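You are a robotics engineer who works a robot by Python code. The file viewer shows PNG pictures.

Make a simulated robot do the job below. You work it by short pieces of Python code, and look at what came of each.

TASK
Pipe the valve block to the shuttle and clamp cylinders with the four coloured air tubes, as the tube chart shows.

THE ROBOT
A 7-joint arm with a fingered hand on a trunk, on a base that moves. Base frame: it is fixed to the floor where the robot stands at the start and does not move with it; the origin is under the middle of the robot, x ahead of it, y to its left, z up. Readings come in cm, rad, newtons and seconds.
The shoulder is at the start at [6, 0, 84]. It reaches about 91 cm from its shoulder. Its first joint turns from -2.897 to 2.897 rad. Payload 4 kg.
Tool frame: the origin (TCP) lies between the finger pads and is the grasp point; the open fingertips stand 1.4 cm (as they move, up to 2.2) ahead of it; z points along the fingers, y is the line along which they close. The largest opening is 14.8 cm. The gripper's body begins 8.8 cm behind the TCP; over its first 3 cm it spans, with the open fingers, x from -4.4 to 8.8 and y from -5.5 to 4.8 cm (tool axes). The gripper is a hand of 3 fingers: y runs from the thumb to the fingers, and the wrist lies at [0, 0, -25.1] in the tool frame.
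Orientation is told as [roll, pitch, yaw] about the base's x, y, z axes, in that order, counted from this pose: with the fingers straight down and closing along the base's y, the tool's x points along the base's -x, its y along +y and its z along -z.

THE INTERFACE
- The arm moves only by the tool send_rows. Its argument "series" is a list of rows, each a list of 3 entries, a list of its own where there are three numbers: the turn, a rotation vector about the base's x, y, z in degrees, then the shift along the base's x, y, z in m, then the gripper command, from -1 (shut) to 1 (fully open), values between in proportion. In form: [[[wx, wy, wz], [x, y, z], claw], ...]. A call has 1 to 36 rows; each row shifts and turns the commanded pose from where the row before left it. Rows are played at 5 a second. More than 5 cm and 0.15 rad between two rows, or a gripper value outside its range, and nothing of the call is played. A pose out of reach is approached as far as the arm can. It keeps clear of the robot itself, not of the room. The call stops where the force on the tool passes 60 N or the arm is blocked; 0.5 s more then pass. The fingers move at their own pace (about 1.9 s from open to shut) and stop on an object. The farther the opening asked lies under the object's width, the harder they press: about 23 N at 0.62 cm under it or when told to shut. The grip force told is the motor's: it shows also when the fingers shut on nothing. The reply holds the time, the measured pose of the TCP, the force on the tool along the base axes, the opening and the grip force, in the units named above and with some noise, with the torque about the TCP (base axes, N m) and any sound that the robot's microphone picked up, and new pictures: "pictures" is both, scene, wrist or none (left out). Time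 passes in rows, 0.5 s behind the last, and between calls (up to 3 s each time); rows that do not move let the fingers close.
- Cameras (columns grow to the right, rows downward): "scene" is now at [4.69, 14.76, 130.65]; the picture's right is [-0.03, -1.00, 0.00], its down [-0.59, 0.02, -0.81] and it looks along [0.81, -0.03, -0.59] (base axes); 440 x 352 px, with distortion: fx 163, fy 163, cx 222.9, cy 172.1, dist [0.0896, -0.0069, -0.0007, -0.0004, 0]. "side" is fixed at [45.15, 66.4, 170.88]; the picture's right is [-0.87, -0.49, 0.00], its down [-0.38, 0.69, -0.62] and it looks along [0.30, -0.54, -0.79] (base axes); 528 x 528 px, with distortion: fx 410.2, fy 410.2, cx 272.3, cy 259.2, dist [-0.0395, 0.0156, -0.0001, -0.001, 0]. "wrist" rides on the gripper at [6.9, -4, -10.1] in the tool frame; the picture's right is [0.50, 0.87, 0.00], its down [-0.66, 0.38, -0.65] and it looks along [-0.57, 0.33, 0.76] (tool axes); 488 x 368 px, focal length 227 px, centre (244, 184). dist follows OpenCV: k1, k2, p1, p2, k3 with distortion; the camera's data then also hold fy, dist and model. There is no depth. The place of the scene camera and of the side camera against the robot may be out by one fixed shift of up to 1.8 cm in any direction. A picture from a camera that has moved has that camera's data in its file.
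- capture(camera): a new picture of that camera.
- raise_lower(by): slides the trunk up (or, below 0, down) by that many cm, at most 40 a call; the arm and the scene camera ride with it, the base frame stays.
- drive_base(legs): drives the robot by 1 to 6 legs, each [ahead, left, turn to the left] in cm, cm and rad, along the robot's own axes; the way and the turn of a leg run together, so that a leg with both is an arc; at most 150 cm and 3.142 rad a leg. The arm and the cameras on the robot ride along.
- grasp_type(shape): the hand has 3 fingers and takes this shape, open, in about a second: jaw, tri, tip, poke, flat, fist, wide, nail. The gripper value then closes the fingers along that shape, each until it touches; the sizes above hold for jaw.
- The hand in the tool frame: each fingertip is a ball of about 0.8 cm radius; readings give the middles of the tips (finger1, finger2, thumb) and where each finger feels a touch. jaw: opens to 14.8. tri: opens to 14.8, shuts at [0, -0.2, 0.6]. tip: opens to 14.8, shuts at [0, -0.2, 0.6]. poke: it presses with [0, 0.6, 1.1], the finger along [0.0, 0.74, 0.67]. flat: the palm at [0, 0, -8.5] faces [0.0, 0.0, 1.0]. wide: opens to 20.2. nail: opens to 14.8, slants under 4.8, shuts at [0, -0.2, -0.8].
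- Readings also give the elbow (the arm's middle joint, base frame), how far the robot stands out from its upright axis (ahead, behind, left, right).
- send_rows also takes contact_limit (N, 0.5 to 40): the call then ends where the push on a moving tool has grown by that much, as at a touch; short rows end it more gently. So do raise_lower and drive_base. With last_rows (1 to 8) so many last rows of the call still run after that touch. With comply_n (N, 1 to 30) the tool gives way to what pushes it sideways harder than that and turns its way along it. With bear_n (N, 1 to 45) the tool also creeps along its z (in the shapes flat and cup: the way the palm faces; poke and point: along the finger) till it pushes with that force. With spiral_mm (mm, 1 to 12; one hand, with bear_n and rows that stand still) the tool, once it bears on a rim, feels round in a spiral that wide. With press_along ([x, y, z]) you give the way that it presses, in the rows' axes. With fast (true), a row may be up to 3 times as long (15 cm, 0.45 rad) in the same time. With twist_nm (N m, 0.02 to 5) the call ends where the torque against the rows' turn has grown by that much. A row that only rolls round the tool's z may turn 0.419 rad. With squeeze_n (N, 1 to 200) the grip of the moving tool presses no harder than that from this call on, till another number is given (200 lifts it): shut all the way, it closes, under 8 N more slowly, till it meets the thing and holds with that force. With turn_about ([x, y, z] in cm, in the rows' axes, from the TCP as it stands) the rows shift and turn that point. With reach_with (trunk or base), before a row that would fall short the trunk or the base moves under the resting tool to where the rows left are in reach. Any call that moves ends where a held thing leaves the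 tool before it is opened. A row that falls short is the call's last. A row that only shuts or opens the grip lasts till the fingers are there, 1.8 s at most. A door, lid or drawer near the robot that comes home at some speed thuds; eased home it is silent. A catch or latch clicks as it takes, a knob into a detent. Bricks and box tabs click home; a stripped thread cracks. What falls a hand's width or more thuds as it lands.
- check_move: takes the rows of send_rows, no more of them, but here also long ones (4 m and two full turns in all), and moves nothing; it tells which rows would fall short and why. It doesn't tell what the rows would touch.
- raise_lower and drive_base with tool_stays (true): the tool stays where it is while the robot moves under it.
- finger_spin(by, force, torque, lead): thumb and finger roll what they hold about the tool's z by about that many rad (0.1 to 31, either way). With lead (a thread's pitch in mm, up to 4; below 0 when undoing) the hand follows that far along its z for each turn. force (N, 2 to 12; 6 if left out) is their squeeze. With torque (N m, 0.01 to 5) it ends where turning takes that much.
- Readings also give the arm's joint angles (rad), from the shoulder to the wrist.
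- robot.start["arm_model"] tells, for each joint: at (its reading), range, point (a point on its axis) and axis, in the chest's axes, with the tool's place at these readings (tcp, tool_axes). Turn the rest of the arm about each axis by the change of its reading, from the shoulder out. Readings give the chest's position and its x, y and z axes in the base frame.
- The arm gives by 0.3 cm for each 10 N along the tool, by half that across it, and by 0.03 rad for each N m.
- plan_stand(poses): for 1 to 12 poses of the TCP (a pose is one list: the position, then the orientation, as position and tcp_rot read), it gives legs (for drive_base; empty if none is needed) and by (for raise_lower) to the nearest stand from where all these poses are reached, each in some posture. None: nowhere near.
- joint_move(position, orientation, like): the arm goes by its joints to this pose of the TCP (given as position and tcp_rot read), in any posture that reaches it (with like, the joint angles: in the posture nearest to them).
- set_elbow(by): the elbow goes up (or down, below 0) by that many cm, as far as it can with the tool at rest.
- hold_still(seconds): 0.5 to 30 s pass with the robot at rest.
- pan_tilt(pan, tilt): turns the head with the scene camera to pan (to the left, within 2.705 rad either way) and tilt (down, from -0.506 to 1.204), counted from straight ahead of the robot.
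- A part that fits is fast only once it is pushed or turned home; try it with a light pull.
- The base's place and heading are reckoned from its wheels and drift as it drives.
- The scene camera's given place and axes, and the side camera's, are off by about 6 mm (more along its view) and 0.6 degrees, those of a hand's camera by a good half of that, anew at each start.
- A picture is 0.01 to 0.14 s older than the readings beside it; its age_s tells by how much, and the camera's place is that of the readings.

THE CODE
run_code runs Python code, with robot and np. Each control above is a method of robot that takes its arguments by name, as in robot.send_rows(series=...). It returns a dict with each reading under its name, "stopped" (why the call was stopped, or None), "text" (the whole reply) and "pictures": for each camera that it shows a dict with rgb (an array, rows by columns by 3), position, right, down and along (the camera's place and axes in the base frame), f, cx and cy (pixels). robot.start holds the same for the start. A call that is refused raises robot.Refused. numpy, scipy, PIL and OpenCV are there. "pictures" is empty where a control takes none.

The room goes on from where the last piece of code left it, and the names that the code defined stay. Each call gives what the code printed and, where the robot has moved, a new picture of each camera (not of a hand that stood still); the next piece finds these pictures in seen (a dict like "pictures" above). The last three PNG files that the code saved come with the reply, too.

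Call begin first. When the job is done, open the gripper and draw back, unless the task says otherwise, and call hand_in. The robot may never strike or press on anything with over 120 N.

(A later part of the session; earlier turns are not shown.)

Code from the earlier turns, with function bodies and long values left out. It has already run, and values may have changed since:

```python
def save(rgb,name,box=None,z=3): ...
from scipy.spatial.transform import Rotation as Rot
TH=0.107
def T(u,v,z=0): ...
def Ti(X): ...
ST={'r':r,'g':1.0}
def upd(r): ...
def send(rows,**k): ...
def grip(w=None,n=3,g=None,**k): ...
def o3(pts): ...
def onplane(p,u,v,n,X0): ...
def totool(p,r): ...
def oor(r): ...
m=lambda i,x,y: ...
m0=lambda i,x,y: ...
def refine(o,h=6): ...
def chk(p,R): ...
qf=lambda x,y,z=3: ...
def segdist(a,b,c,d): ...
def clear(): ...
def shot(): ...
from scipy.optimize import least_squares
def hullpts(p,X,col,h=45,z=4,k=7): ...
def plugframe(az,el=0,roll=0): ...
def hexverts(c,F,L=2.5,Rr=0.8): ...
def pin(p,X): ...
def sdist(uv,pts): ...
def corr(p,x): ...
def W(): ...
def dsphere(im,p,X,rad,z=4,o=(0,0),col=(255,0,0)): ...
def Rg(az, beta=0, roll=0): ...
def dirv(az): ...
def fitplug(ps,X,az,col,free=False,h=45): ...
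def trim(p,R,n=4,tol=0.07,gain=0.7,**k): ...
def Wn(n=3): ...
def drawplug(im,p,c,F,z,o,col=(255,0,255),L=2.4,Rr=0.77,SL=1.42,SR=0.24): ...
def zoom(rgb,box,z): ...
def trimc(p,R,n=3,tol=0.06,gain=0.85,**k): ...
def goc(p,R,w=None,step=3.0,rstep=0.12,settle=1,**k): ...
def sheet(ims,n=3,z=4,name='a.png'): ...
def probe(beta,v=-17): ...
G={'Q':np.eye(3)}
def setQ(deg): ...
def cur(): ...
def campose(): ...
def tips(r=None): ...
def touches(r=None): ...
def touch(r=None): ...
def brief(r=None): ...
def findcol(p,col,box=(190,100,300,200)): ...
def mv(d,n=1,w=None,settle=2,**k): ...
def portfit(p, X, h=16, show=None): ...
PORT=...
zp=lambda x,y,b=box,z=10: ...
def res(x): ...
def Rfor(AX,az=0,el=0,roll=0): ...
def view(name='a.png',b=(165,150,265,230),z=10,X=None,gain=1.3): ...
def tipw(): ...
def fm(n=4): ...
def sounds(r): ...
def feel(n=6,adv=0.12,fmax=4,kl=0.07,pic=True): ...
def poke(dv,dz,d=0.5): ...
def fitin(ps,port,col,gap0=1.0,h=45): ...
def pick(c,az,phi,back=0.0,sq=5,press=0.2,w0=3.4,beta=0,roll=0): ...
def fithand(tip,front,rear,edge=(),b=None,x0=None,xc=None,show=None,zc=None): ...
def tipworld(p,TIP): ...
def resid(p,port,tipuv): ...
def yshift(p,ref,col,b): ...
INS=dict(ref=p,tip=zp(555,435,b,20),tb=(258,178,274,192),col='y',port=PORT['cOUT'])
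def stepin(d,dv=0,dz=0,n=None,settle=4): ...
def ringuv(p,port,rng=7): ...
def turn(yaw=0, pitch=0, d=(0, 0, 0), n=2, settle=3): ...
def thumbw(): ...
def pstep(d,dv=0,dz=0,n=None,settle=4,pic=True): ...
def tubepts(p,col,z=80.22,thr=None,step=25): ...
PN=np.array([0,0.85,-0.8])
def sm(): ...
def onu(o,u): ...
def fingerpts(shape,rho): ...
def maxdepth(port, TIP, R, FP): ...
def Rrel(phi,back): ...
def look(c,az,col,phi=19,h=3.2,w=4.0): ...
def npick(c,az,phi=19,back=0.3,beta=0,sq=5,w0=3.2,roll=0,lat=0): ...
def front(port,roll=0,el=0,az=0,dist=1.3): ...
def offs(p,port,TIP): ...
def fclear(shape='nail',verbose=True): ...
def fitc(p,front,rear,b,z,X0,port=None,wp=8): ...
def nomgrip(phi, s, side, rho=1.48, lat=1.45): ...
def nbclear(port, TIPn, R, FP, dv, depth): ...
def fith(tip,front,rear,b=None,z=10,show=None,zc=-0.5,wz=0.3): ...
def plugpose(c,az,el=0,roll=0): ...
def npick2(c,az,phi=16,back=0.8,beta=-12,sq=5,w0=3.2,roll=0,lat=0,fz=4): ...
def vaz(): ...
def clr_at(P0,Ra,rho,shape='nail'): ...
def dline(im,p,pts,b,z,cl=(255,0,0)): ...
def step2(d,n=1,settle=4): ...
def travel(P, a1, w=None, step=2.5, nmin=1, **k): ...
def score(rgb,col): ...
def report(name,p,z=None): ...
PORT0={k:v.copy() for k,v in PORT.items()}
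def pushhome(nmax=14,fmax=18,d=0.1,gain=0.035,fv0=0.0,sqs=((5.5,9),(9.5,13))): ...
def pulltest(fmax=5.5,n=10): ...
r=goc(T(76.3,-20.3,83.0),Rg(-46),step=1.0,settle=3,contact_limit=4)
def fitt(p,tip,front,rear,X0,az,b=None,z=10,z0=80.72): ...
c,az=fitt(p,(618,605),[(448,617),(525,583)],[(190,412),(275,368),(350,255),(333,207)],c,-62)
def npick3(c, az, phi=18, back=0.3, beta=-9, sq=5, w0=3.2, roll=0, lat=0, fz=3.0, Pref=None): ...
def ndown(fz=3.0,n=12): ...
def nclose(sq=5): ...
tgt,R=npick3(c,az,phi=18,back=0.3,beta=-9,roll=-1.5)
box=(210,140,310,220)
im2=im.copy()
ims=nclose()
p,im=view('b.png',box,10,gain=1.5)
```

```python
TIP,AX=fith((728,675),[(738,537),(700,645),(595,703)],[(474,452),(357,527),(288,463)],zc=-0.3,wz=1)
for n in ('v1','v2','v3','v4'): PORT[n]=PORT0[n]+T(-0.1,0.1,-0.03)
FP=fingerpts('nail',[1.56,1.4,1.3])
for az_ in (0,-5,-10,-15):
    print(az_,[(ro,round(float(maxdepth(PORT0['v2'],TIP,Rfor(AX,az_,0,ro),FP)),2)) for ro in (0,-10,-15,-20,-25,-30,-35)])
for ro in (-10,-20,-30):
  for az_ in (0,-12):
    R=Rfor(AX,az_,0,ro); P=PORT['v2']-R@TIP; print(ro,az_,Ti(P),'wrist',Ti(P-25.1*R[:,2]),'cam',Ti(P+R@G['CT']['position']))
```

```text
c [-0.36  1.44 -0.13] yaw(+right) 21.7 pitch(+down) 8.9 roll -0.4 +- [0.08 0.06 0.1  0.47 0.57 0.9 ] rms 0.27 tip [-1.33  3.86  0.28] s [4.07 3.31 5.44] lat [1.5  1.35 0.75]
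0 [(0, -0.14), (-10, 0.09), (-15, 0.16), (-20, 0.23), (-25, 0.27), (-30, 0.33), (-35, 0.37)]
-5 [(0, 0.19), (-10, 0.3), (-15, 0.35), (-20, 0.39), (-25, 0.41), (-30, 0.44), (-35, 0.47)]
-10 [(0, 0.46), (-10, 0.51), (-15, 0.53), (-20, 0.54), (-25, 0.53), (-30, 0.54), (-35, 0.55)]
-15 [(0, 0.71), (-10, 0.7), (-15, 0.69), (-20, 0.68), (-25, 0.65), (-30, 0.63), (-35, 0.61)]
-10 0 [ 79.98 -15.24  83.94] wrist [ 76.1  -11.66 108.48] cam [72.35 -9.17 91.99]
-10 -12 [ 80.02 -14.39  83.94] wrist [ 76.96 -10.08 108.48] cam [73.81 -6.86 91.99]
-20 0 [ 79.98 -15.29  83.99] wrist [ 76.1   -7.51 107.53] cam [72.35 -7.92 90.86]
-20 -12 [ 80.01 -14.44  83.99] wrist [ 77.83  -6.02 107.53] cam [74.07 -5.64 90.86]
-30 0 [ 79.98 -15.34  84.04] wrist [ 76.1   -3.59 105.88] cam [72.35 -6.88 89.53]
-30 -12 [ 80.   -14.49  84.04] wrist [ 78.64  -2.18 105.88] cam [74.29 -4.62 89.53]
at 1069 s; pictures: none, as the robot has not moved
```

```python
PP=np.array([0.1,0.62,-0.3])
def swiv(delta):
    # the plug turned in the hand by delta (deg) toward yaw 0, about the pinch
    sg=1 if AX[0]>0 else -1; Rz=Rot.from_euler('z',np.radians(sg*delta)).as_matrix()
    return PP+Rz@(TIP-PP),Rz@AX
for dl in (0,5,10,15,20):
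    T2,A2=swiv(dl); print(dl,T2,A2,[(ro,round(float(maxdepth(PORT0['v2'],T2,Rfor(A2,0,0,ro),FP)),2)) for ro in (0,-10,-15,-20,-25,-30)])
r=goc(*plugpose(T(77.6,-18,84.2),-35,-4,-5),step=0.7,rstep=0.08,contact_limit=4); brief(); print(clear())
r=goc(*plugpose(T(78.3,-15,84.27),-5,0,-22),step=0.7,rstep=0.08,contact_limit=4,settle=3); brief(); print(clear(),r['joint angles'])
p,im=view('b.png',box,10,gain=1.5); X=report('v2',p); report('v3',p); touch()
```

```text
0 [-1.33  3.86  0.28] [-0.37  0.92  0.15] [(0, -0.14), (-10, 0.09), (-15, 0.16), (-20, 0.23), (-25, 0.27), (-30, 0.33)]
5 [-1.04  3.97  0.28] [-0.28  0.95  0.15] [(0, 0.07), (-10, 0.37), (-15, 0.45), (-20, 0.5), (-25, 0.56), (-30, 0.61)]
10 [-0.74  4.06  0.28] [-0.2   0.97  0.15] [(0, 0.4), (-10, 0.66), (-15, 0.75), (-20, 0.78), (-25, 0.86), (-30, 0.88)]
15 [-0.44  4.12  0.28] [-0.11  0.98  0.15] [(0, 0.79), (-10, 0.97), (-15, 1.04), (-20, 1.08), (-25, 1.14), (-30, 1.17)]
20 [-0.13  4.15  0.28] [-0.03  0.99  0.15] [(0, 1.17), (-10, 1.18), (-15, 1.1), (-20, 1.1), (-25, 1.1), (-30, 1.1)]
uvz [ 76.56 -17.18  83.88] F [-0.06  0.41 -0.3 ] w 1.38 ff 5.2 clr 7.7 []
[np.float64(28.1), np.float64(8.1), np.float64(7.7)]
uvz [ 76.8  -15.21  84.1 ] F [ 0.3  -0.29  0.03] w 1.18 ff 4.6 clr 6.0 []
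[np.float64(27.9), np.float64(6.0), np.float64(6.1)] [-0.569, 0.813, -0.414, 2.101, -0.332, 0.265, 0.286]
v2 old [ 84.05 -15.    84.27] new [ 83.96 -15.11  84.27] q 1.00
v3 old [ 84.05 -18.82  84.27] new [ 83.92 -18.87  84.27] q 0.91
   tips [[1.34, 0.73, -0.79], [-1.27, 0.47, -0.86], [-0.01, -1.21, -0.91]] touch [[0.76, 0.61, -0.57], [-0.76, 0.63, -0.1], None]
at 1076 s; pictures: scene, wrist, side, b.png
```

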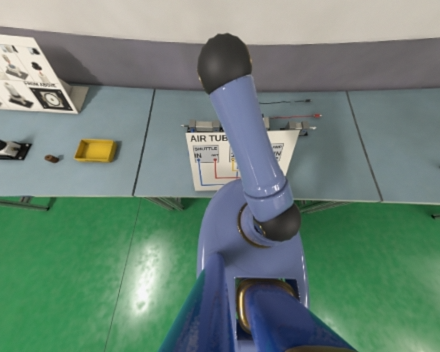

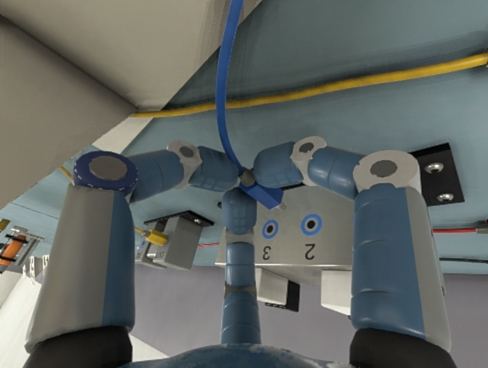

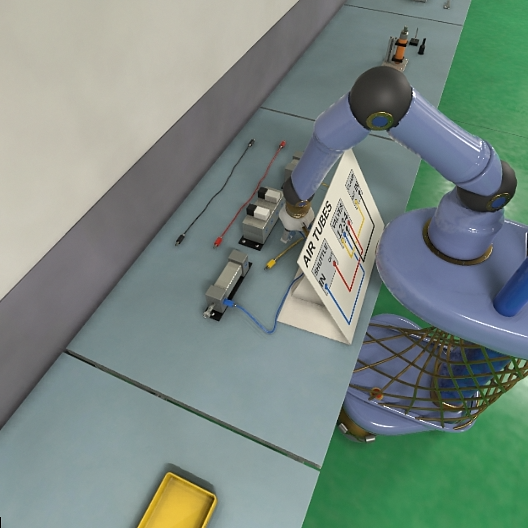

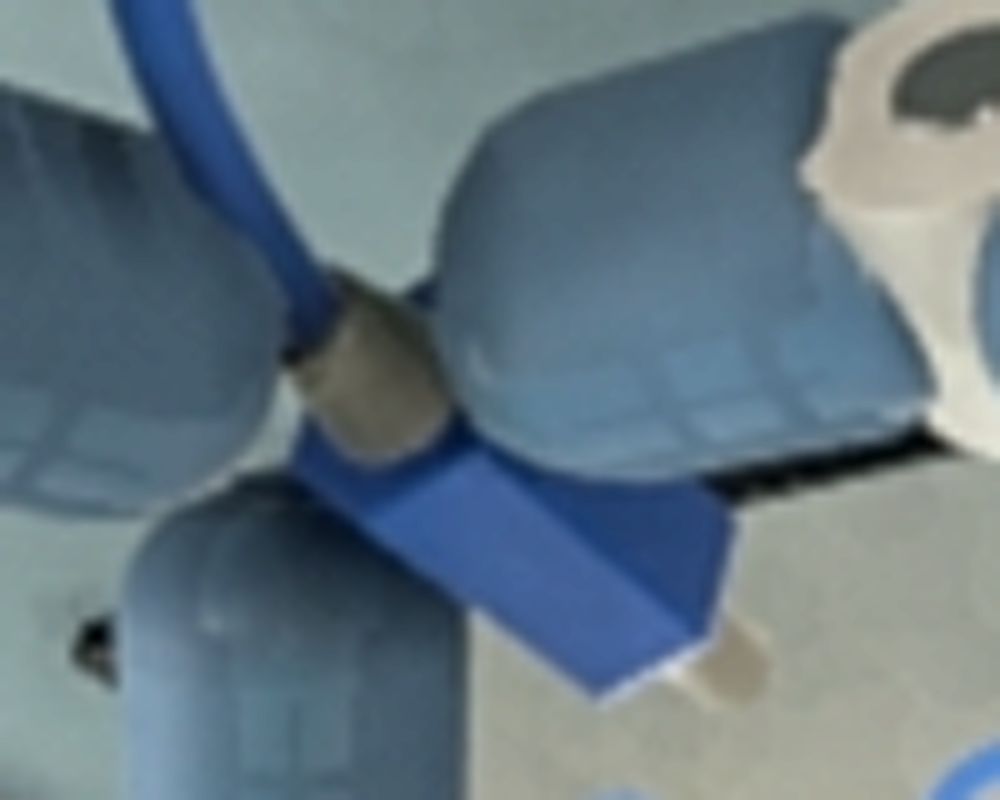

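```python
TIP,AX=fith((728,665),[(738,520),(703,637),(597,697)],[(478,447),(365,522),(288,463)],zc=-0.25,wz=1.5)
for n in ('v1','v2','v3','v4'): PORT[n]=PORT0[n]+T(-0.17,0.02,-0.03)
R=Rfor(AX,-4,0,-22); tgt=PORT['v2']-dirv(0)*1.1-R@TIP
r=goc(tgt,R,step=0.4,settle=3,contact_limit=3); brief(); print(clear())
p=Wn(3); vb=(255,180,325,245)
INS.update(ref=p,tip=pin(G['CT'],TIP-0.25*AX)[0],tb=(258,190,284,211),col='b',port=PORT['v2'])
ims=[]
o,q=offs(p,INS['port'],TIP); print(o,q); report('v2',p)
stepin(o[0]-0.65,o[1],o[2]); o,q=offs(Wn(3),INS['port'],TIP); print(o,q)
stepin(o[0]-0.3,o[1]*0.8,o[2]*0.8); o,q=offs(Wn(3),INS['port'],TIP); print(o,q,INS['k'])
sheet(ims,2,2)
```

```text
c [-0.29  1.39 -0.17] yaw(+right) 21.8 pitch(+down) 10.1 roll -62.2 +- [0.07 0.06 0.09 0.46 0.54 0.89] rms 0.24 tip [-1.26  3.8   0.29] s [3.95 3.24 5.25] lat [1.33 1.38 0.76]
uvz [ 78.86 -15.11  83.82] F [ 0.23 -0.31 -0.27] w 1.1 ff 5.0 clr 7.2 []
[np.float64(27.6), np.float64(7.2), np.float64(7.6)]
[1.07 0.01 0.08] 0.9972283577400464
v2 old [ 83.98 -15.08  84.27] new [ 84.24 -15.21  84.27] q 1.00
step 0.42 0.01 0.08 F [-0.18 -0.05  0.05] w 1.09 ff 5.2 slip [0. 0.] a,b [-1.05  0.04] q 0.88 [] T xx-
[ 0.8  -0.06 -0.02] 0.8771811758341544
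step 0.50 -0.05 -0.01 F [0.1  0.08 0.01] w 1.09 ff 5.1 slip [0.12 0.12] a,b [-0.27 -0.1 ] q 0.81 [] T xx-
[ 0.13  0.05 -0.05] 0.8140162032152105 [ 1.81 -1.27]
at 1081 s; pictures: scene, wrist, side, a.png
```

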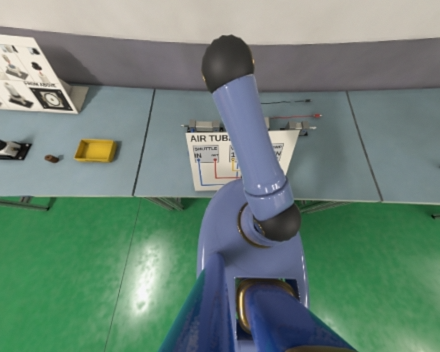

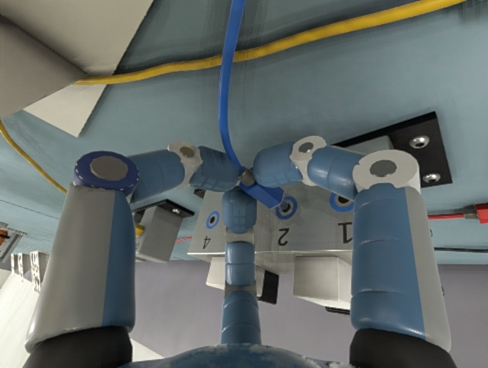

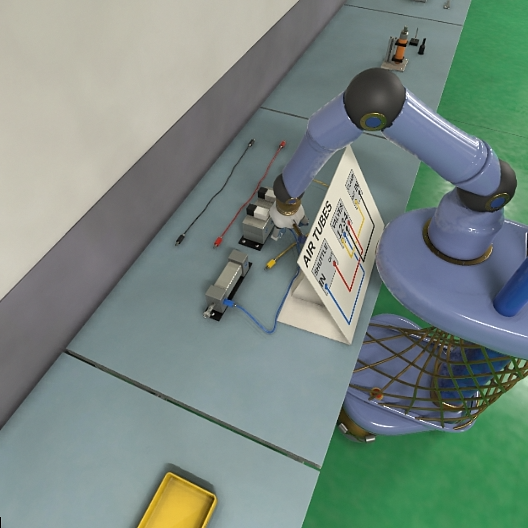

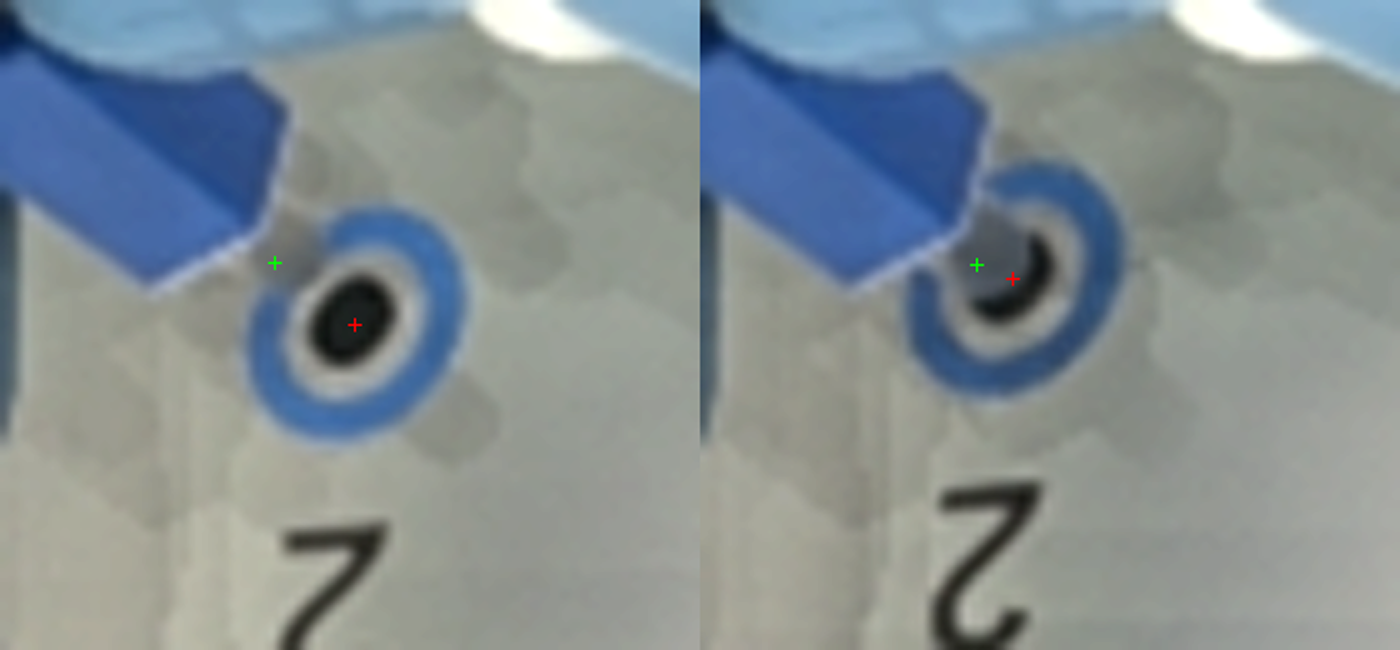

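```python
ims=[]
F=stepin(0.12,0.03,-0.02)
for i in range(4):
    F=stepin(0.12)
    if abs(F[0])>1.8 or INS['ab'][0]>0.1: break
sheet(ims,3,1); touch()
```

```text
step 0.12 0.03 -0.02 F [-0.14 -0.14  0.1 ] w 1.09 ff 5.2 slip [0.   0.12] a,b [-0.27 -0.02] q 0.80 [] T xx-
step 0.12 0.00 0.00 F [ 0.02 -0.13 -0.12] w 1.09 ff 4.8 slip [0.12 0.12] a,b [-0.19 -0.03] q 0.79 [] T xx-
step 0.12 0.00 0.00 F [0.12 0.2  0.18] w 1.09 ff 5.1 slip [0.25 0.25] a,b [-0.   -0.04] q 0.75 [] T xx-
step 0.12 0.00 0.00 F [-0.11 -0.19  0.2 ] w 1.09 ff 4.5 slip [-0.12  0.25] a,b [ 0.06 -0.02] q 0.73 [] T xxx
step 0.12 0.00 0.00 F [-0.58 -0.08  0.42] w 1.09 ff 4.6 slip [-0.88  0.5 ] a,b [ 0.12 -0.04] q 0.71 [] T xxx
   tips [[1.34, 0.73, -0.79], [-1.26, 0.44, -0.69], [-0.01, -1.21, -0.91]] touch [[0.77, 0.57, -0.47], [-0.68, 0.6, -0.05], [0.14, -0.49, -0.63]]
at 1086 s; pictures: scene, wrist, side, a.png
```

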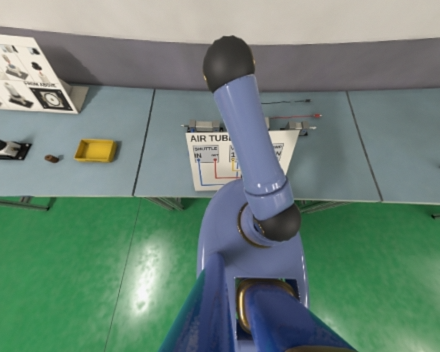

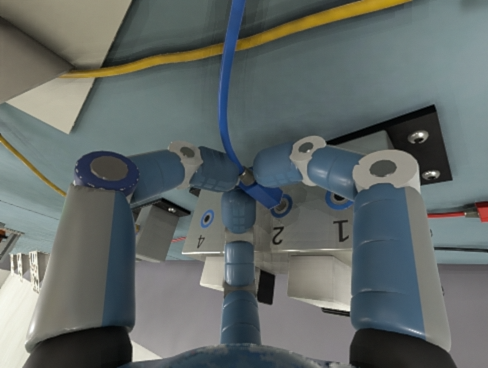

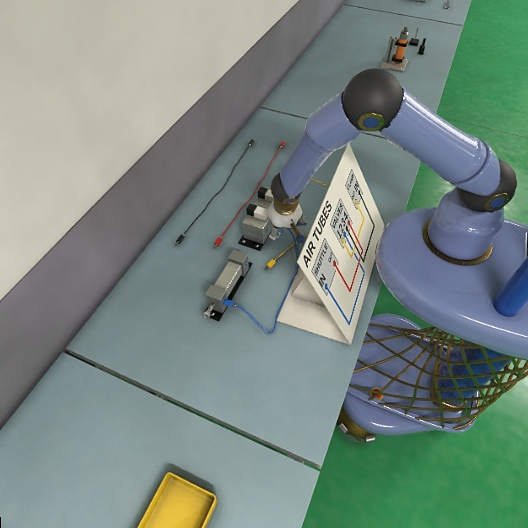

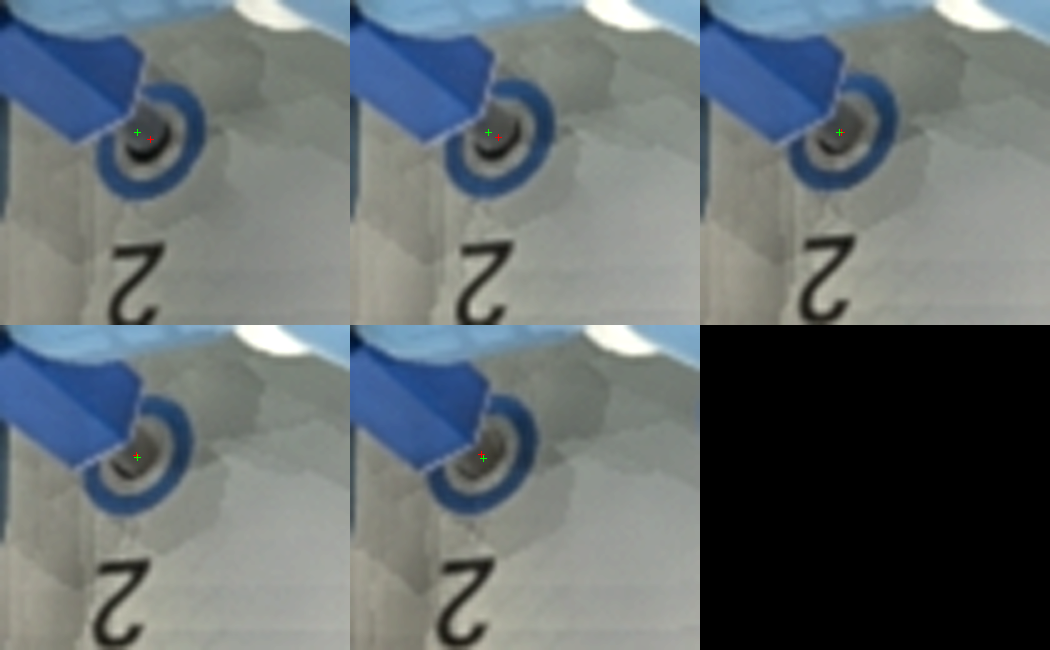

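```python
SW=dict(d=0,az=-4,el=0,roll=-22)
def nompose(s):
    T2,A2=swiv(s['d']); R=Rfor(A2,s['az'],s['el'],s['roll']); return -R@(T2-0.35*A2),R
def swivel(adv=0,n=3,**k):
    P0,R0_=nompose(SW); SW.update(k); P1,R1=nompose(SW)
    rv=Rot.from_matrix(R1@R0_.T).as_rotvec(degrees=True); sh=P1-P0+T(adv,0,0)
    r=send([[rv/n,sh/100/n,ST['g']]]*n+[[[0,0,0],[0,0,0],ST['g']]]*3)
    F=Ti(r['mean force']); p,im=view(None,vb2,4,gain=1.5); ims.append(im)
    print('swivel',SW,'F',F,'w',r['grip_width'],'ff',r['finger_force'],sounds(r),r['stopped'] or '',clear()[1:]); return F
vb2=(220,155,320,235); ims=[]
swivel(d=3,az=-3,adv=0.05)
swivel(d=6,az=-1.5,adv=0.05)
swivel(d=9,az=0,adv=0.05)
swivel(d=12,az=0,adv=0.05)
sheet(ims,4,1); touch(); p,im=view('b.png',box,10,gain=1.5)
```

```text
swivel {'d': 3, 'az': -3, 'el': 0, 'roll': -22} F [-0.32  0.34  0.18] w 1.04 ff 4.7 []  [np.float64(8.2), np.float64(8.9)]
swivel {'d': 6, 'az': -1.5, 'el': 0, 'roll': -22} F [-0.5   0.31 -0.15] w 0.94 ff 3.3 []  [np.float64(8.0), np.float64(8.5)]
swivel {'d': 9, 'az': 0, 'el': 0, 'roll': -22} F [-1.3   0.57 -0.03] w 0.94 ff 4.4 []  [np.float64(7.8), np.float64(8.3)]
swivel {'d': 12, 'az': 0, 'el': 0, 'roll': -22} F [-1.83  0.53 -0.05] w 0.9 ff 3.2 []  [np.float64(7.9), np.float64(8.5)]
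   tips [[1.48, 0.61, -0.66], [-1.2, 0.45, -0.78], [0.02, -1.12, -0.9]] touch [[0.89, 0.59, -0.37], [-0.45, 0.45, -0.18], [0.22, -0.52, -0.57]]
at 1092 s; pictures: scene, wrist, side, a.png, b.png
```

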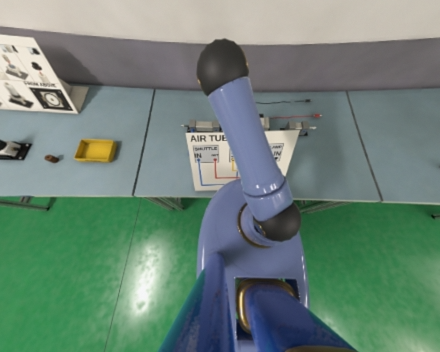

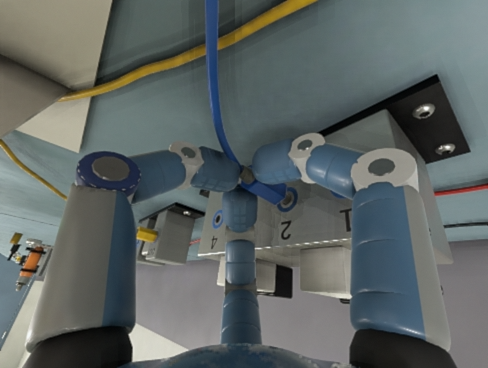

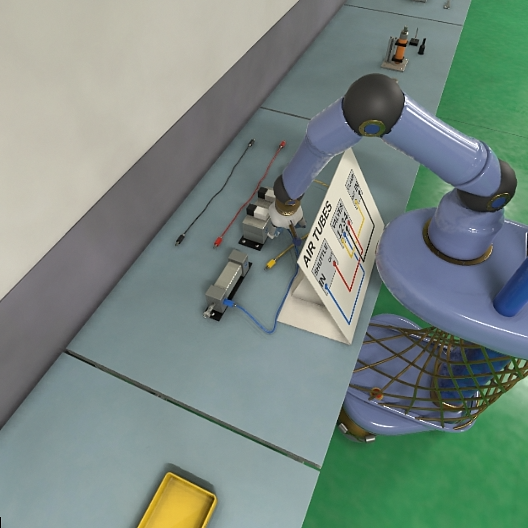

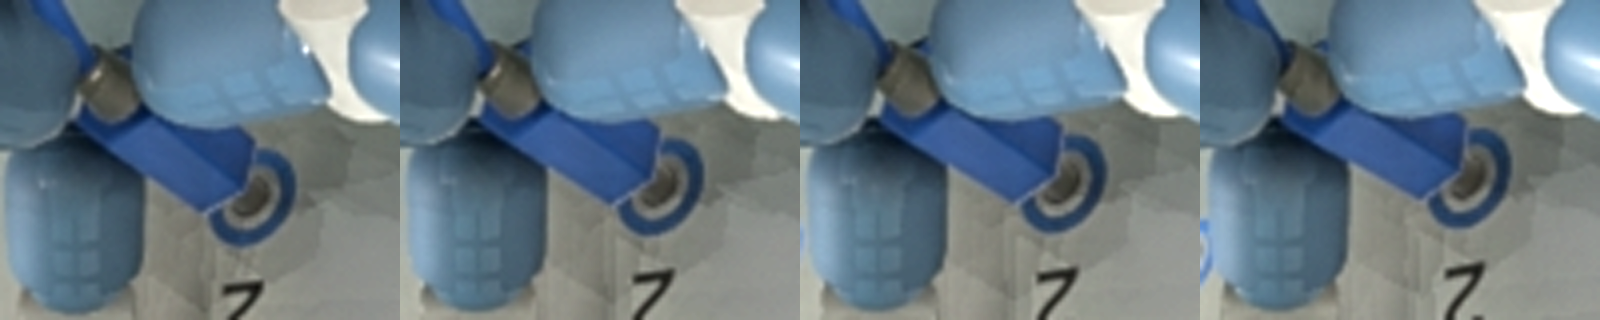

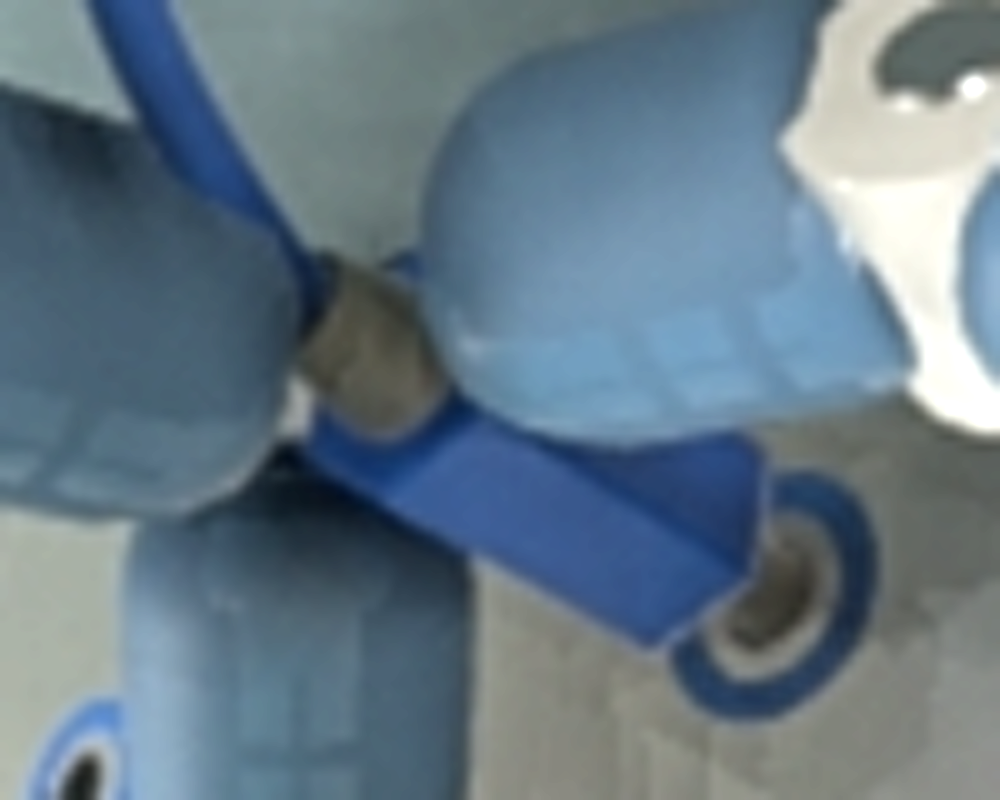

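```python
c_,F_=fitc(p,[(765,452),(748,572),(652,650)],[(478,410),(382,498),(303,447)],box,10,PORT['v2']-T(2.2,0,0),PORT['v2'])
c_,F_=fitc(p,[(765,452),(748,572),(652,650)],[(478,410),(382,498),(303,447)],box,10,PORT['v2']-T(2.2,0,0))
fclear()
```

```text
c [ 81.73 -14.95  84.31] az,el,roll [-5.2   0.03 35.39] +- [0.67 0.52 0.93] rms 0.25 gap 1.06
c [ 81.83 -15.06  84.23] az,el,roll [ -4.69   0.21 -24.39] +- [0.76 0.57 0.98] rms 0.24 
[(1.45, 0, 17, array([81.65, -8.7 , 86.37])), (0.54, 0, 11, array([ 82.65, -17.27,  87.54])), (4.0, 0, 0, array([ 79.27, -15.31,  84.67]))]
at 1092 s; pictures: none, as the robot has not moved
```

```python
def step3(d,dv=0,dz=0,w=None,n=None):
    r=mv(T(d,dv,dz),n or max(1,int(abs(d)/0.15)),w=w,settle=4); F=Ti(r['mean force']); p,im=view(None,vb2,4,gain=1.5); ims.append(im)
    print('step %.2f %.2f %.2f'%(d,dv,dz),'F',F,'w',r['grip_width'],'ff',r['finger_force'],sounds(r),''.join('-' if t is None else 'x' for t in touches(r)),r['stopped'] or ''); return F
ims=[]
F=step3(0.03,-0.28,0,w=0.2,n=2)
for i in range(6):
    F=step3(0.1)
    if F[0]<-5.5: break
sheet(ims,4,1); touch(); p,im=view('b.png',box,10,gain=1.5); fclear()
```

```text
step 0.03 -0.28 0.00 F [-2.26  1.12  0.17] w 0.9 ff 3.7 [] xxx 
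step 0.10 0.00 0.00 F [-3.23  0.61 -0.17] w 0.83 ff 4.9 [] xxx 
step 0.10 0.00 0.00 F [-4.22  1.01 -0.16] w 0.83 ff 4.7 [] xxx 
step 0.10 0.00 0.00 F [-3.27  0.4  -0.03] w 0.84 ff 5.1 [] xxx 
step 0.10 0.00 0.00 F [-3.47  0.88 -0.05] w 0.83 ff 5.3 [] xxx 
step 0.10 0.00 0.00 F [-3.82  0.56  0.02] w 0.84 ff 5.1 [] xxx 
step 0.10 0.00 0.00 F [-5.45  0.72  0.32] w 0.84 ff 5.1 [] xxx 
   tips [[1.47, 0.53, -0.71], [-1.03, 0.41, -0.81], [-0.01, -1.17, -0.8]] touch [[0.89, 0.37, -0.3], [-0.47, 0.46, -0.2], [0.32, -0.6, -0.43]]
[(1.01, 0, 17, array([82.09, -8.92, 86.26])), (0.16, 0, 11, array([ 83.  , -17.37,  87.38])), (3.61, 0, 0, array([ 79.66, -15.52,  84.57]))]
at 1100 s; pictures: scene, wrist, side, a.png, b.png
```

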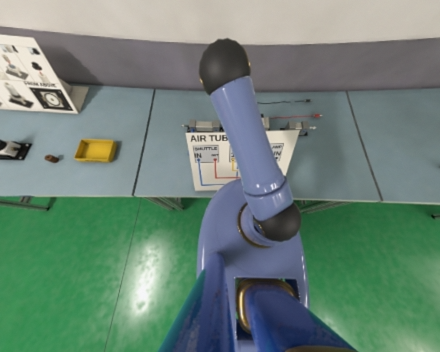

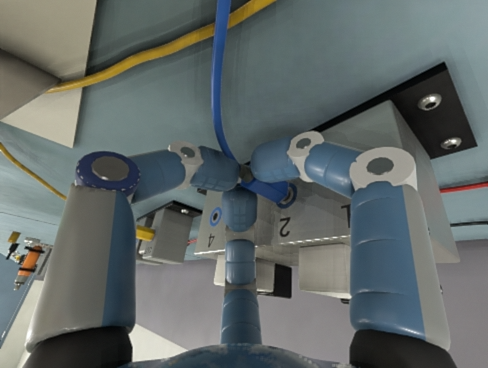

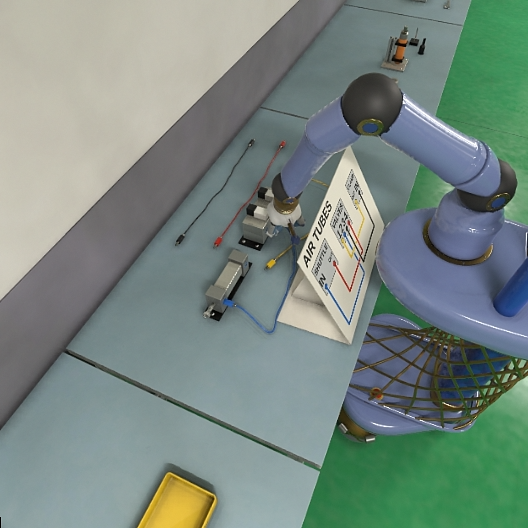

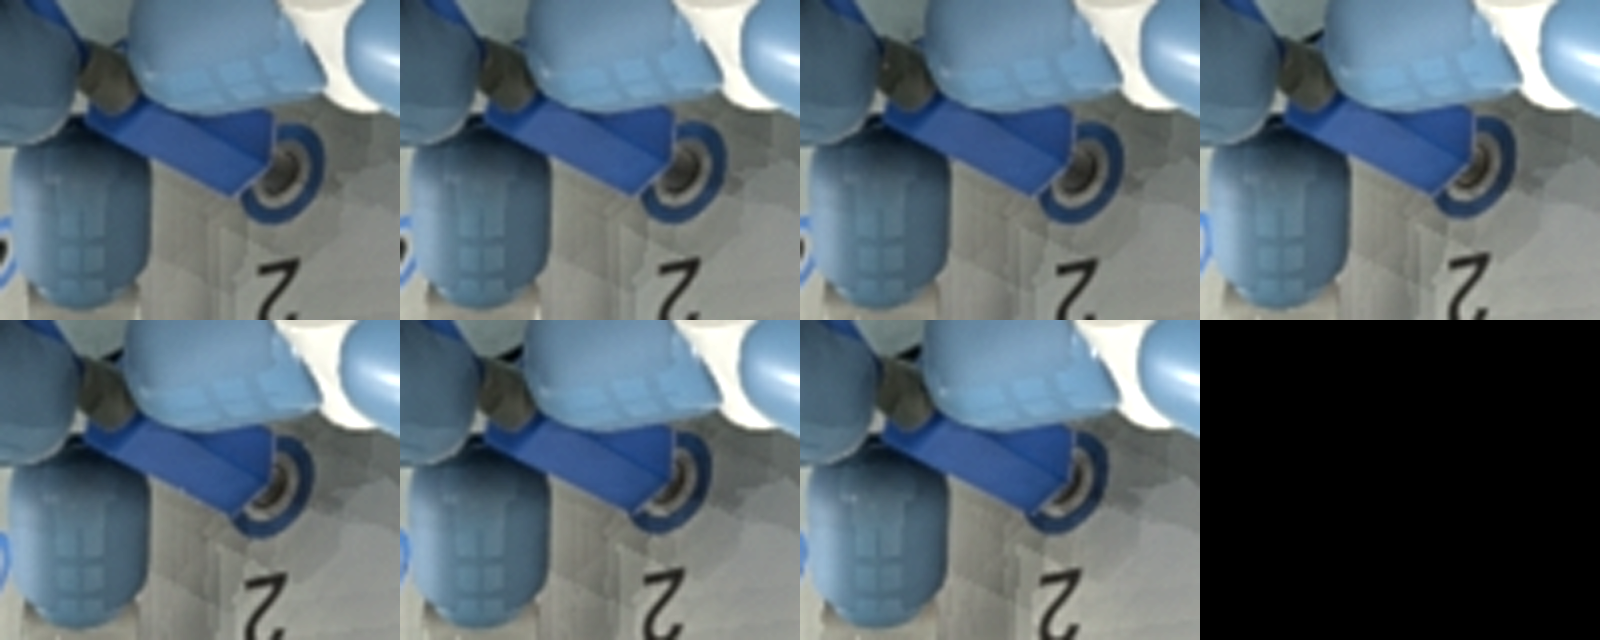

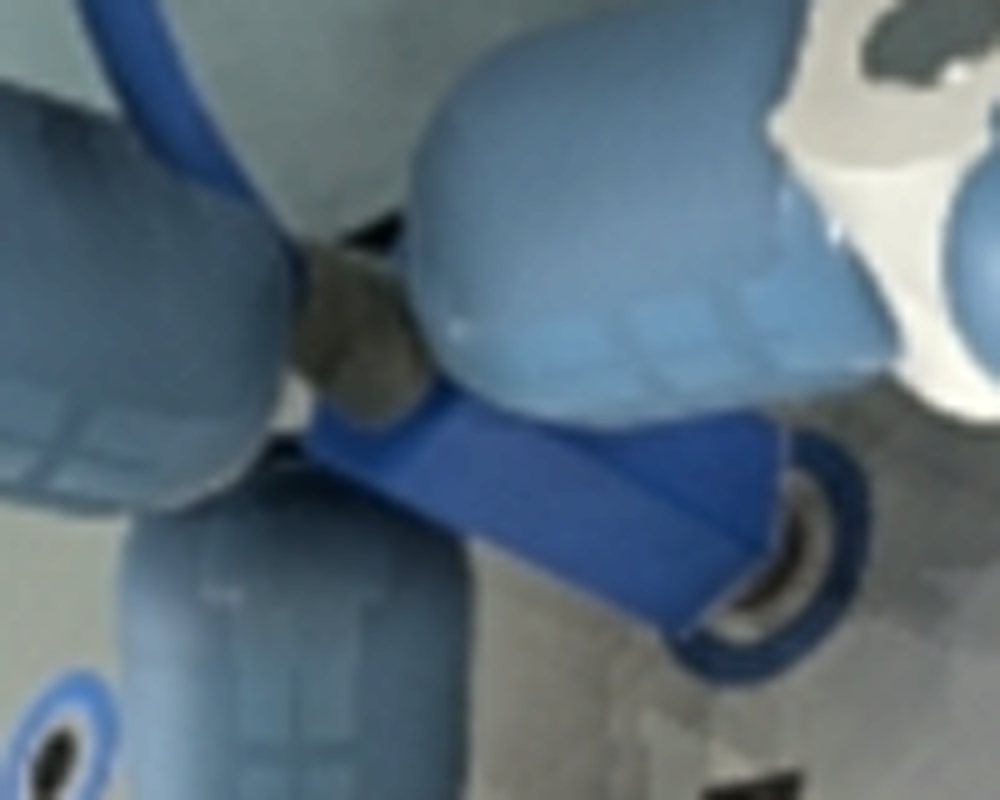

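```python
c_,F_=fitc(p,[(790,428),(767,552),(683,640)],[(468,397),(368,487),(300,447)],box,10,PORT['v2']-T(2.0,0,0),PORT['v2'])
TIP,AX=fith(None,[(790,428),(767,552),(683,640)],[(468,397),(368,487),(300,447)],zc=-0.25,wz=1.5)
FP=fingerpts('nail',[1.56,1.11,1.17])
PP=np.array([0.2,0.45,-0.3])
for dl in (0,3,6,9):
    T2,A2=swiv(dl); print(dl,T2,A2,[(ro,round(float(maxdepth(PORT0['v2'],T2,Rfor(A2,0,0,ro),FP)),2)) for ro in (0,-10,-15,-20,-25,-30)])
```

```text
c [ 82.11 -15.03  84.18] az,el,roll [  0.74   0.11 -25.06] +- [0.71 0.53 0.96] rms 0.32 gap 0.68
c [ 0.23  1.24 -0.3 ] yaw(+right) 9.7 pitch(+down) 9.9 roll -3.7 +- [0.06 0.05 0.09 0.62 0.72 1.  ] rms 0.32 tip [-0.21  3.8   0.16] s [3.6  3.32 5.02] lat [1.13 1.44 0.65]
0 [-0.21  3.8   0.16] [-0.17  0.97  0.17] [(0, 0.36), (-10, 0.47), (-15, 0.66), (-20, 0.72), (-25, 0.79), (-30, 0.82)]
3 [-0.03  3.82  0.16] [-0.11  0.98  0.17] [(0, 0.59), (-10, 0.65), (-15, 0.85), (-20, 0.89), (-25, 0.96), (-30, 0.99)]
6 [0.14 3.82 0.16] [-0.06  0.98  0.17] [(0, 0.79), (-10, 0.86), (-15, 0.99), (-20, 0.99), (-25, 0.99), (-30, 0.99)]
9 [0.32 3.82 0.16] [-0.01  0.99  0.17] [(0, 0.95), (-10, 0.81), (-15, 0.74), (-20, 0.74), (-25, 0.74), (-30, 0.74)]
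at 1100 s; pictures: none, as the robot has not moved
```

```python
SW=dict(d=0,az=0,el=0,roll=-22); ims=[]
swivel(d=4,adv=0.0); fclear()
F=step3(-0.12)
r=grip(1.5,n=3); brief(); r=grip(2.0,n=2); brief(); touch(); ims.append(view(None,vb2,4,gain=1.5)[1])
r=mv(T(-0.5,0,0),3,w=2.6,contact_limit=2); brief(); ims.append(view(None,vb2,4,gain=1.5)[1])
r=mv(T(-0.5,0,0),2,w=3.2,contact_limit=2); brief(); touch(); ims.append(view(None,vb2,4,gain=1.5)[1])
sheet(ims,3,1); fclear()
```

```text
swivel {'d': 4, 'az': 0, 'el': 0, 'roll': -22} F [-5.42  1.31 -0.04] w 0.84 ff 5.0 []  [np.float64(8.4), np.float64(9.1)]
[(0.45, 0, 17, array([82.65, -9.15, 86.4 ])), (0.22, 0, 11, array([ 82.96, -17.66,  87.48])), (3.45, 0, 0, array([ 79.82, -15.58,  84.6 ]))]
step -0.12 0.00 0.00 F [-3.1   0.63 -0.2 ] w 0.83 ff 5.2 [] xxx 
uvz [ 81.   -15.45  83.91] F [-1.23  1.1  -0.61] w 1.64 ff 0.1 clr 8.3 []
uvz [ 80.99 -15.49  83.89] F [-0.74  1.34 -1.67] w 2.06 ff 0.1 clr 8.3 []
   tips [[1.54, 0.94, -0.95], [-1.48, 0.89, -0.81], [0.13, -1.93, -0.78]] touch [[0.77, 1.1, -0.08], None, None]
uvz [ 80.53 -15.43  83.98] F [-0.04  0.06 -0.13] w 2.71 ff 0.1 clr 8.0 []
uvz [ 79.88 -15.44  84.03] F [-0.11  0.33 -0.28] w 3.17 ff 0.0 clr 7.4 []
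   tips [[2.07, 1.21, -0.92], [-2.18, 1.24, -0.79], [0.01, -2.42, -0.78]] touch [None, None, None]
[(1.3, 0, 17, array([81.8 , -8.75, 86.34])), (0.6, 0, 8, array([ 82.55, -18.49,  87.19])), (5.69, 0, 0, array([ 77.58, -15.72,  84.47]))]
at 1107 s; pictures: scene, wrist, side, a.png
```

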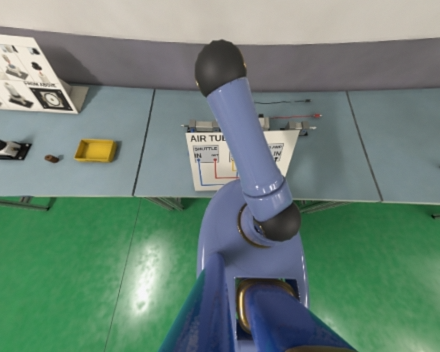

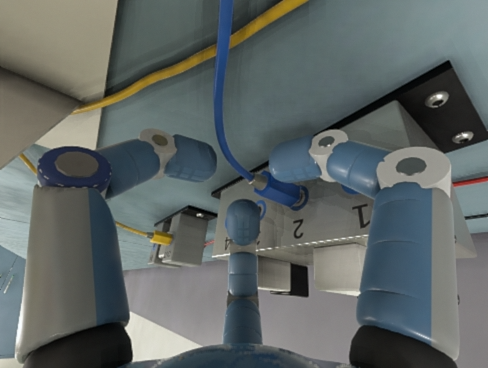

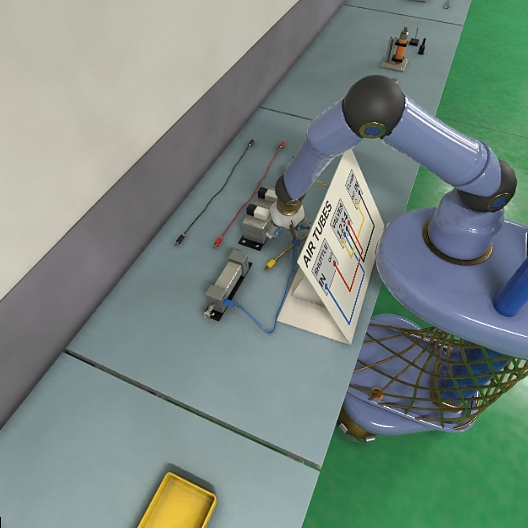

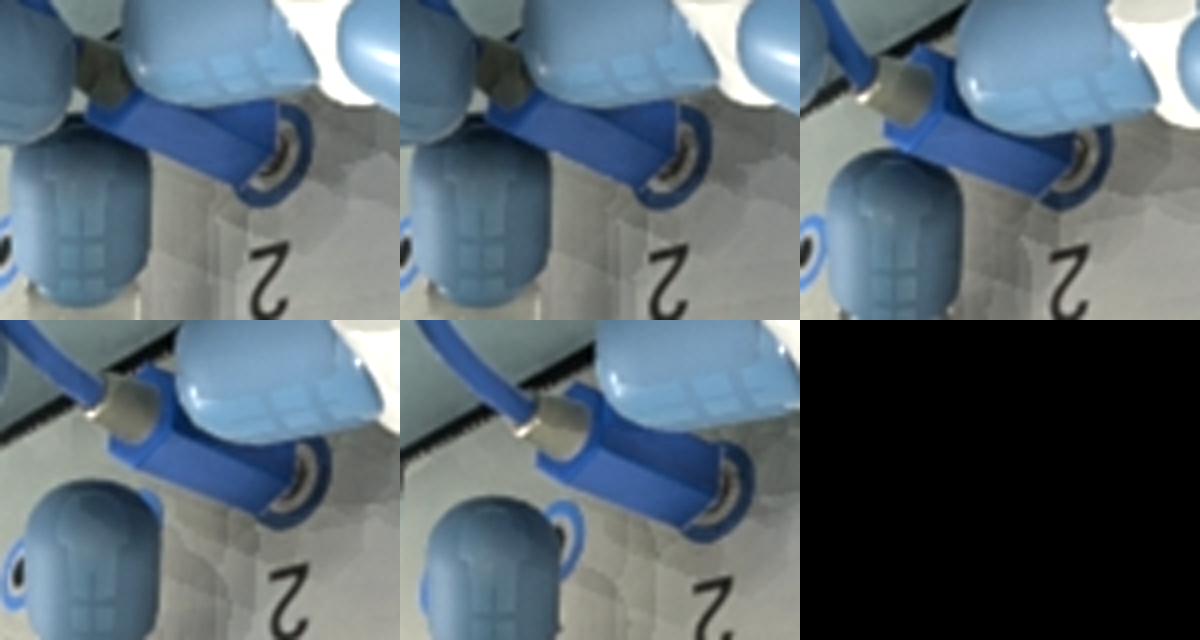

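```python
P0,Ra=cur()
r=mv(-Ra[:,2]*3.5+T(-0.2,0,0),8,contact_limit=2); brief()
r=goc(T(80.5,-15,93.5),Rg(5),step=1.0,rstep=0.08,contact_limit=3); brief(); print(clear())
r=upd(robot.grasp_type(shape='tip')); ST['g']=1.0; brief()
r=grip(3.6,n=8,squeeze_n=6); brief(); touch()
r=goc(T(79.6,-15.1,88.5),Rg(5,-3),step=0.8,contact_limit=3,settle=3); brief(); print(clear()); fclear('tip')
box=(215,125,315,205); p,im=view('a.png',box,10,gain=1.5)
```

```text
uvz [ 79.15 -14.25  87.25] F [ 0.28  0.29 -0.07] w 3.17 ff 0.1 clr 7.8 []
uvz [ 80.42 -15.01  93.64] F [-0.85 -0.41 -0.5 ] w 3.17 ff 0.0 clr 12.2 []
[np.float64(30.8), np.float64(17.6), np.float64(12.2)]
uvz [ 80.42 -14.98  93.64] F [-0.6  -0.94  0.2 ] w 14.18 ff 0.0 clr 12.2 []
uvz [ 80.42 -14.98  93.64] F [-0.17  0.01  0.01] w 3.47 ff 0.0 clr 12.2 []
   tips [[2.31, 1.35, 0.62], [-2.21, 1.29, 0.65], [0.01, -2.63, 0.57]] touch [None, None, None]
uvz [ 79.56 -14.82  88.27] F [ 0.14 -0.01  0.18] w 3.47 ff 0.0 clr 10.7 []
[np.float64(29.7), np.float64(12.7), np.float64(10.7)]
[(2.47, 1, 8, array([ 81.13, -11.32,  90.13])), (2.09, 2, 10, array([ 81.79, -18.31,  90.49])), (6.37, 0, 0, array([ 76.93, -15.22,  87.83]))]
at 1121 s; pictures: scene, wrist, side, a.png
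```

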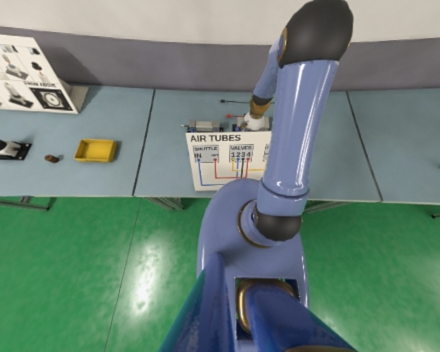

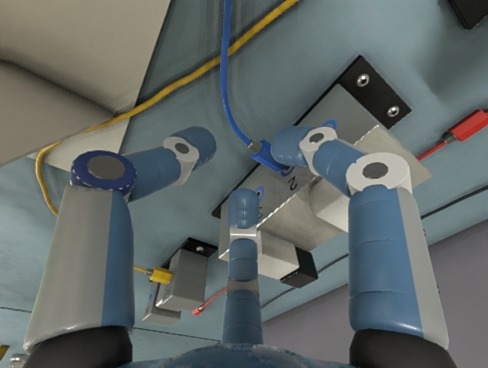

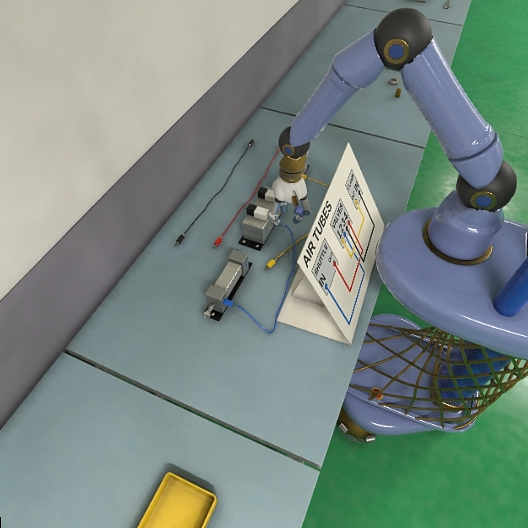

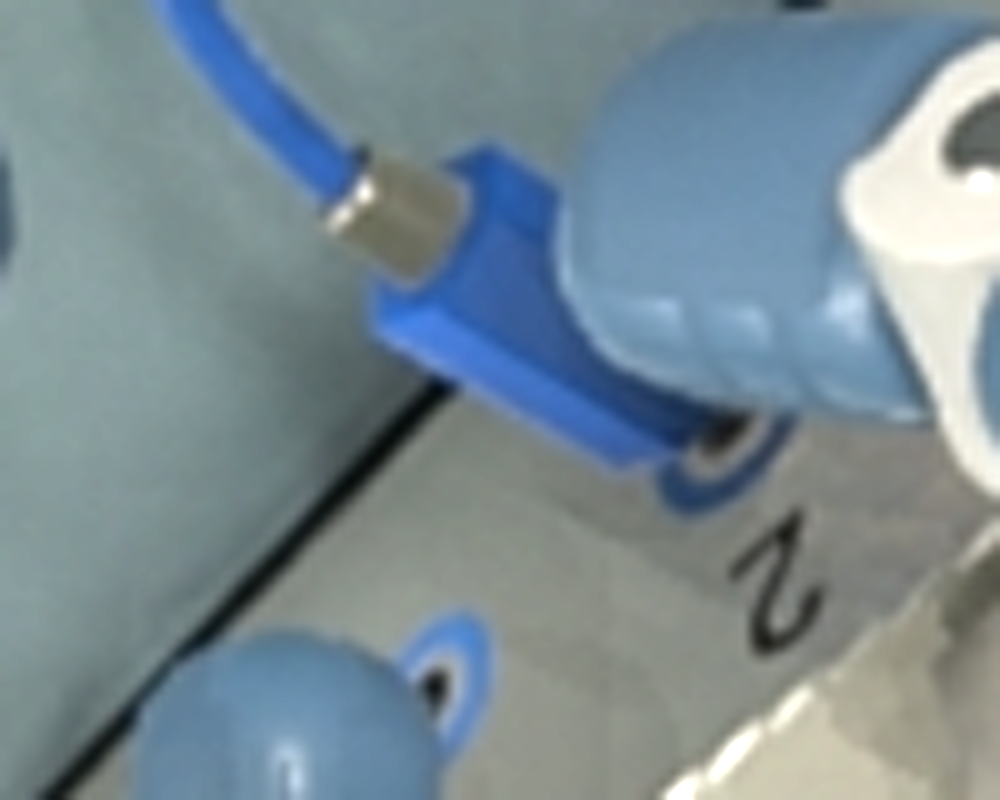

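```python
R=Rg(4,-3); rear=PORT['v2']-T(0.68+2.38,0,0.1); BM=np.array([0,0.72,0.72])   # middle between the two side balls, at the height where they bear
tgt=rear-T(0.75,0,0)-R@BM
r=goc(tgt+[0,0,1.8],R,w=3.0,step=0.5,contact_limit=2,settle=2); trimc(tgt+[0,0,1.8],R,n=1)
r=goc(tgt,R,step=0.3,contact_limit=2,settle=3); brief(); touch(); fclear('tip')
box=(215,130,315,210); p,im=view('a.png',box,10,gain=1.5)
```

```text
uvz [ 79.49 -15.05  84.73] F [-0.45 -0.13 -0.5 ] w 2.97 ff 0.1 clr 10.2 []
   tips [[2.06, 1.08, 0.62], [-2.05, 1.25, 0.58], [-0.02, -2.32, 0.64]] touch [None, None, None]
[(2.08, 0, 12, array([ 81.08, -11.39,  87.59])), (1.44, 2, 17, array([ 82.01, -19.44,  89.39])), (6.17, 0, 0, array([ 77.1 , -15.33,  84.23]))]
at 1124 s; pictures: scene, wrist, side, a.png
```

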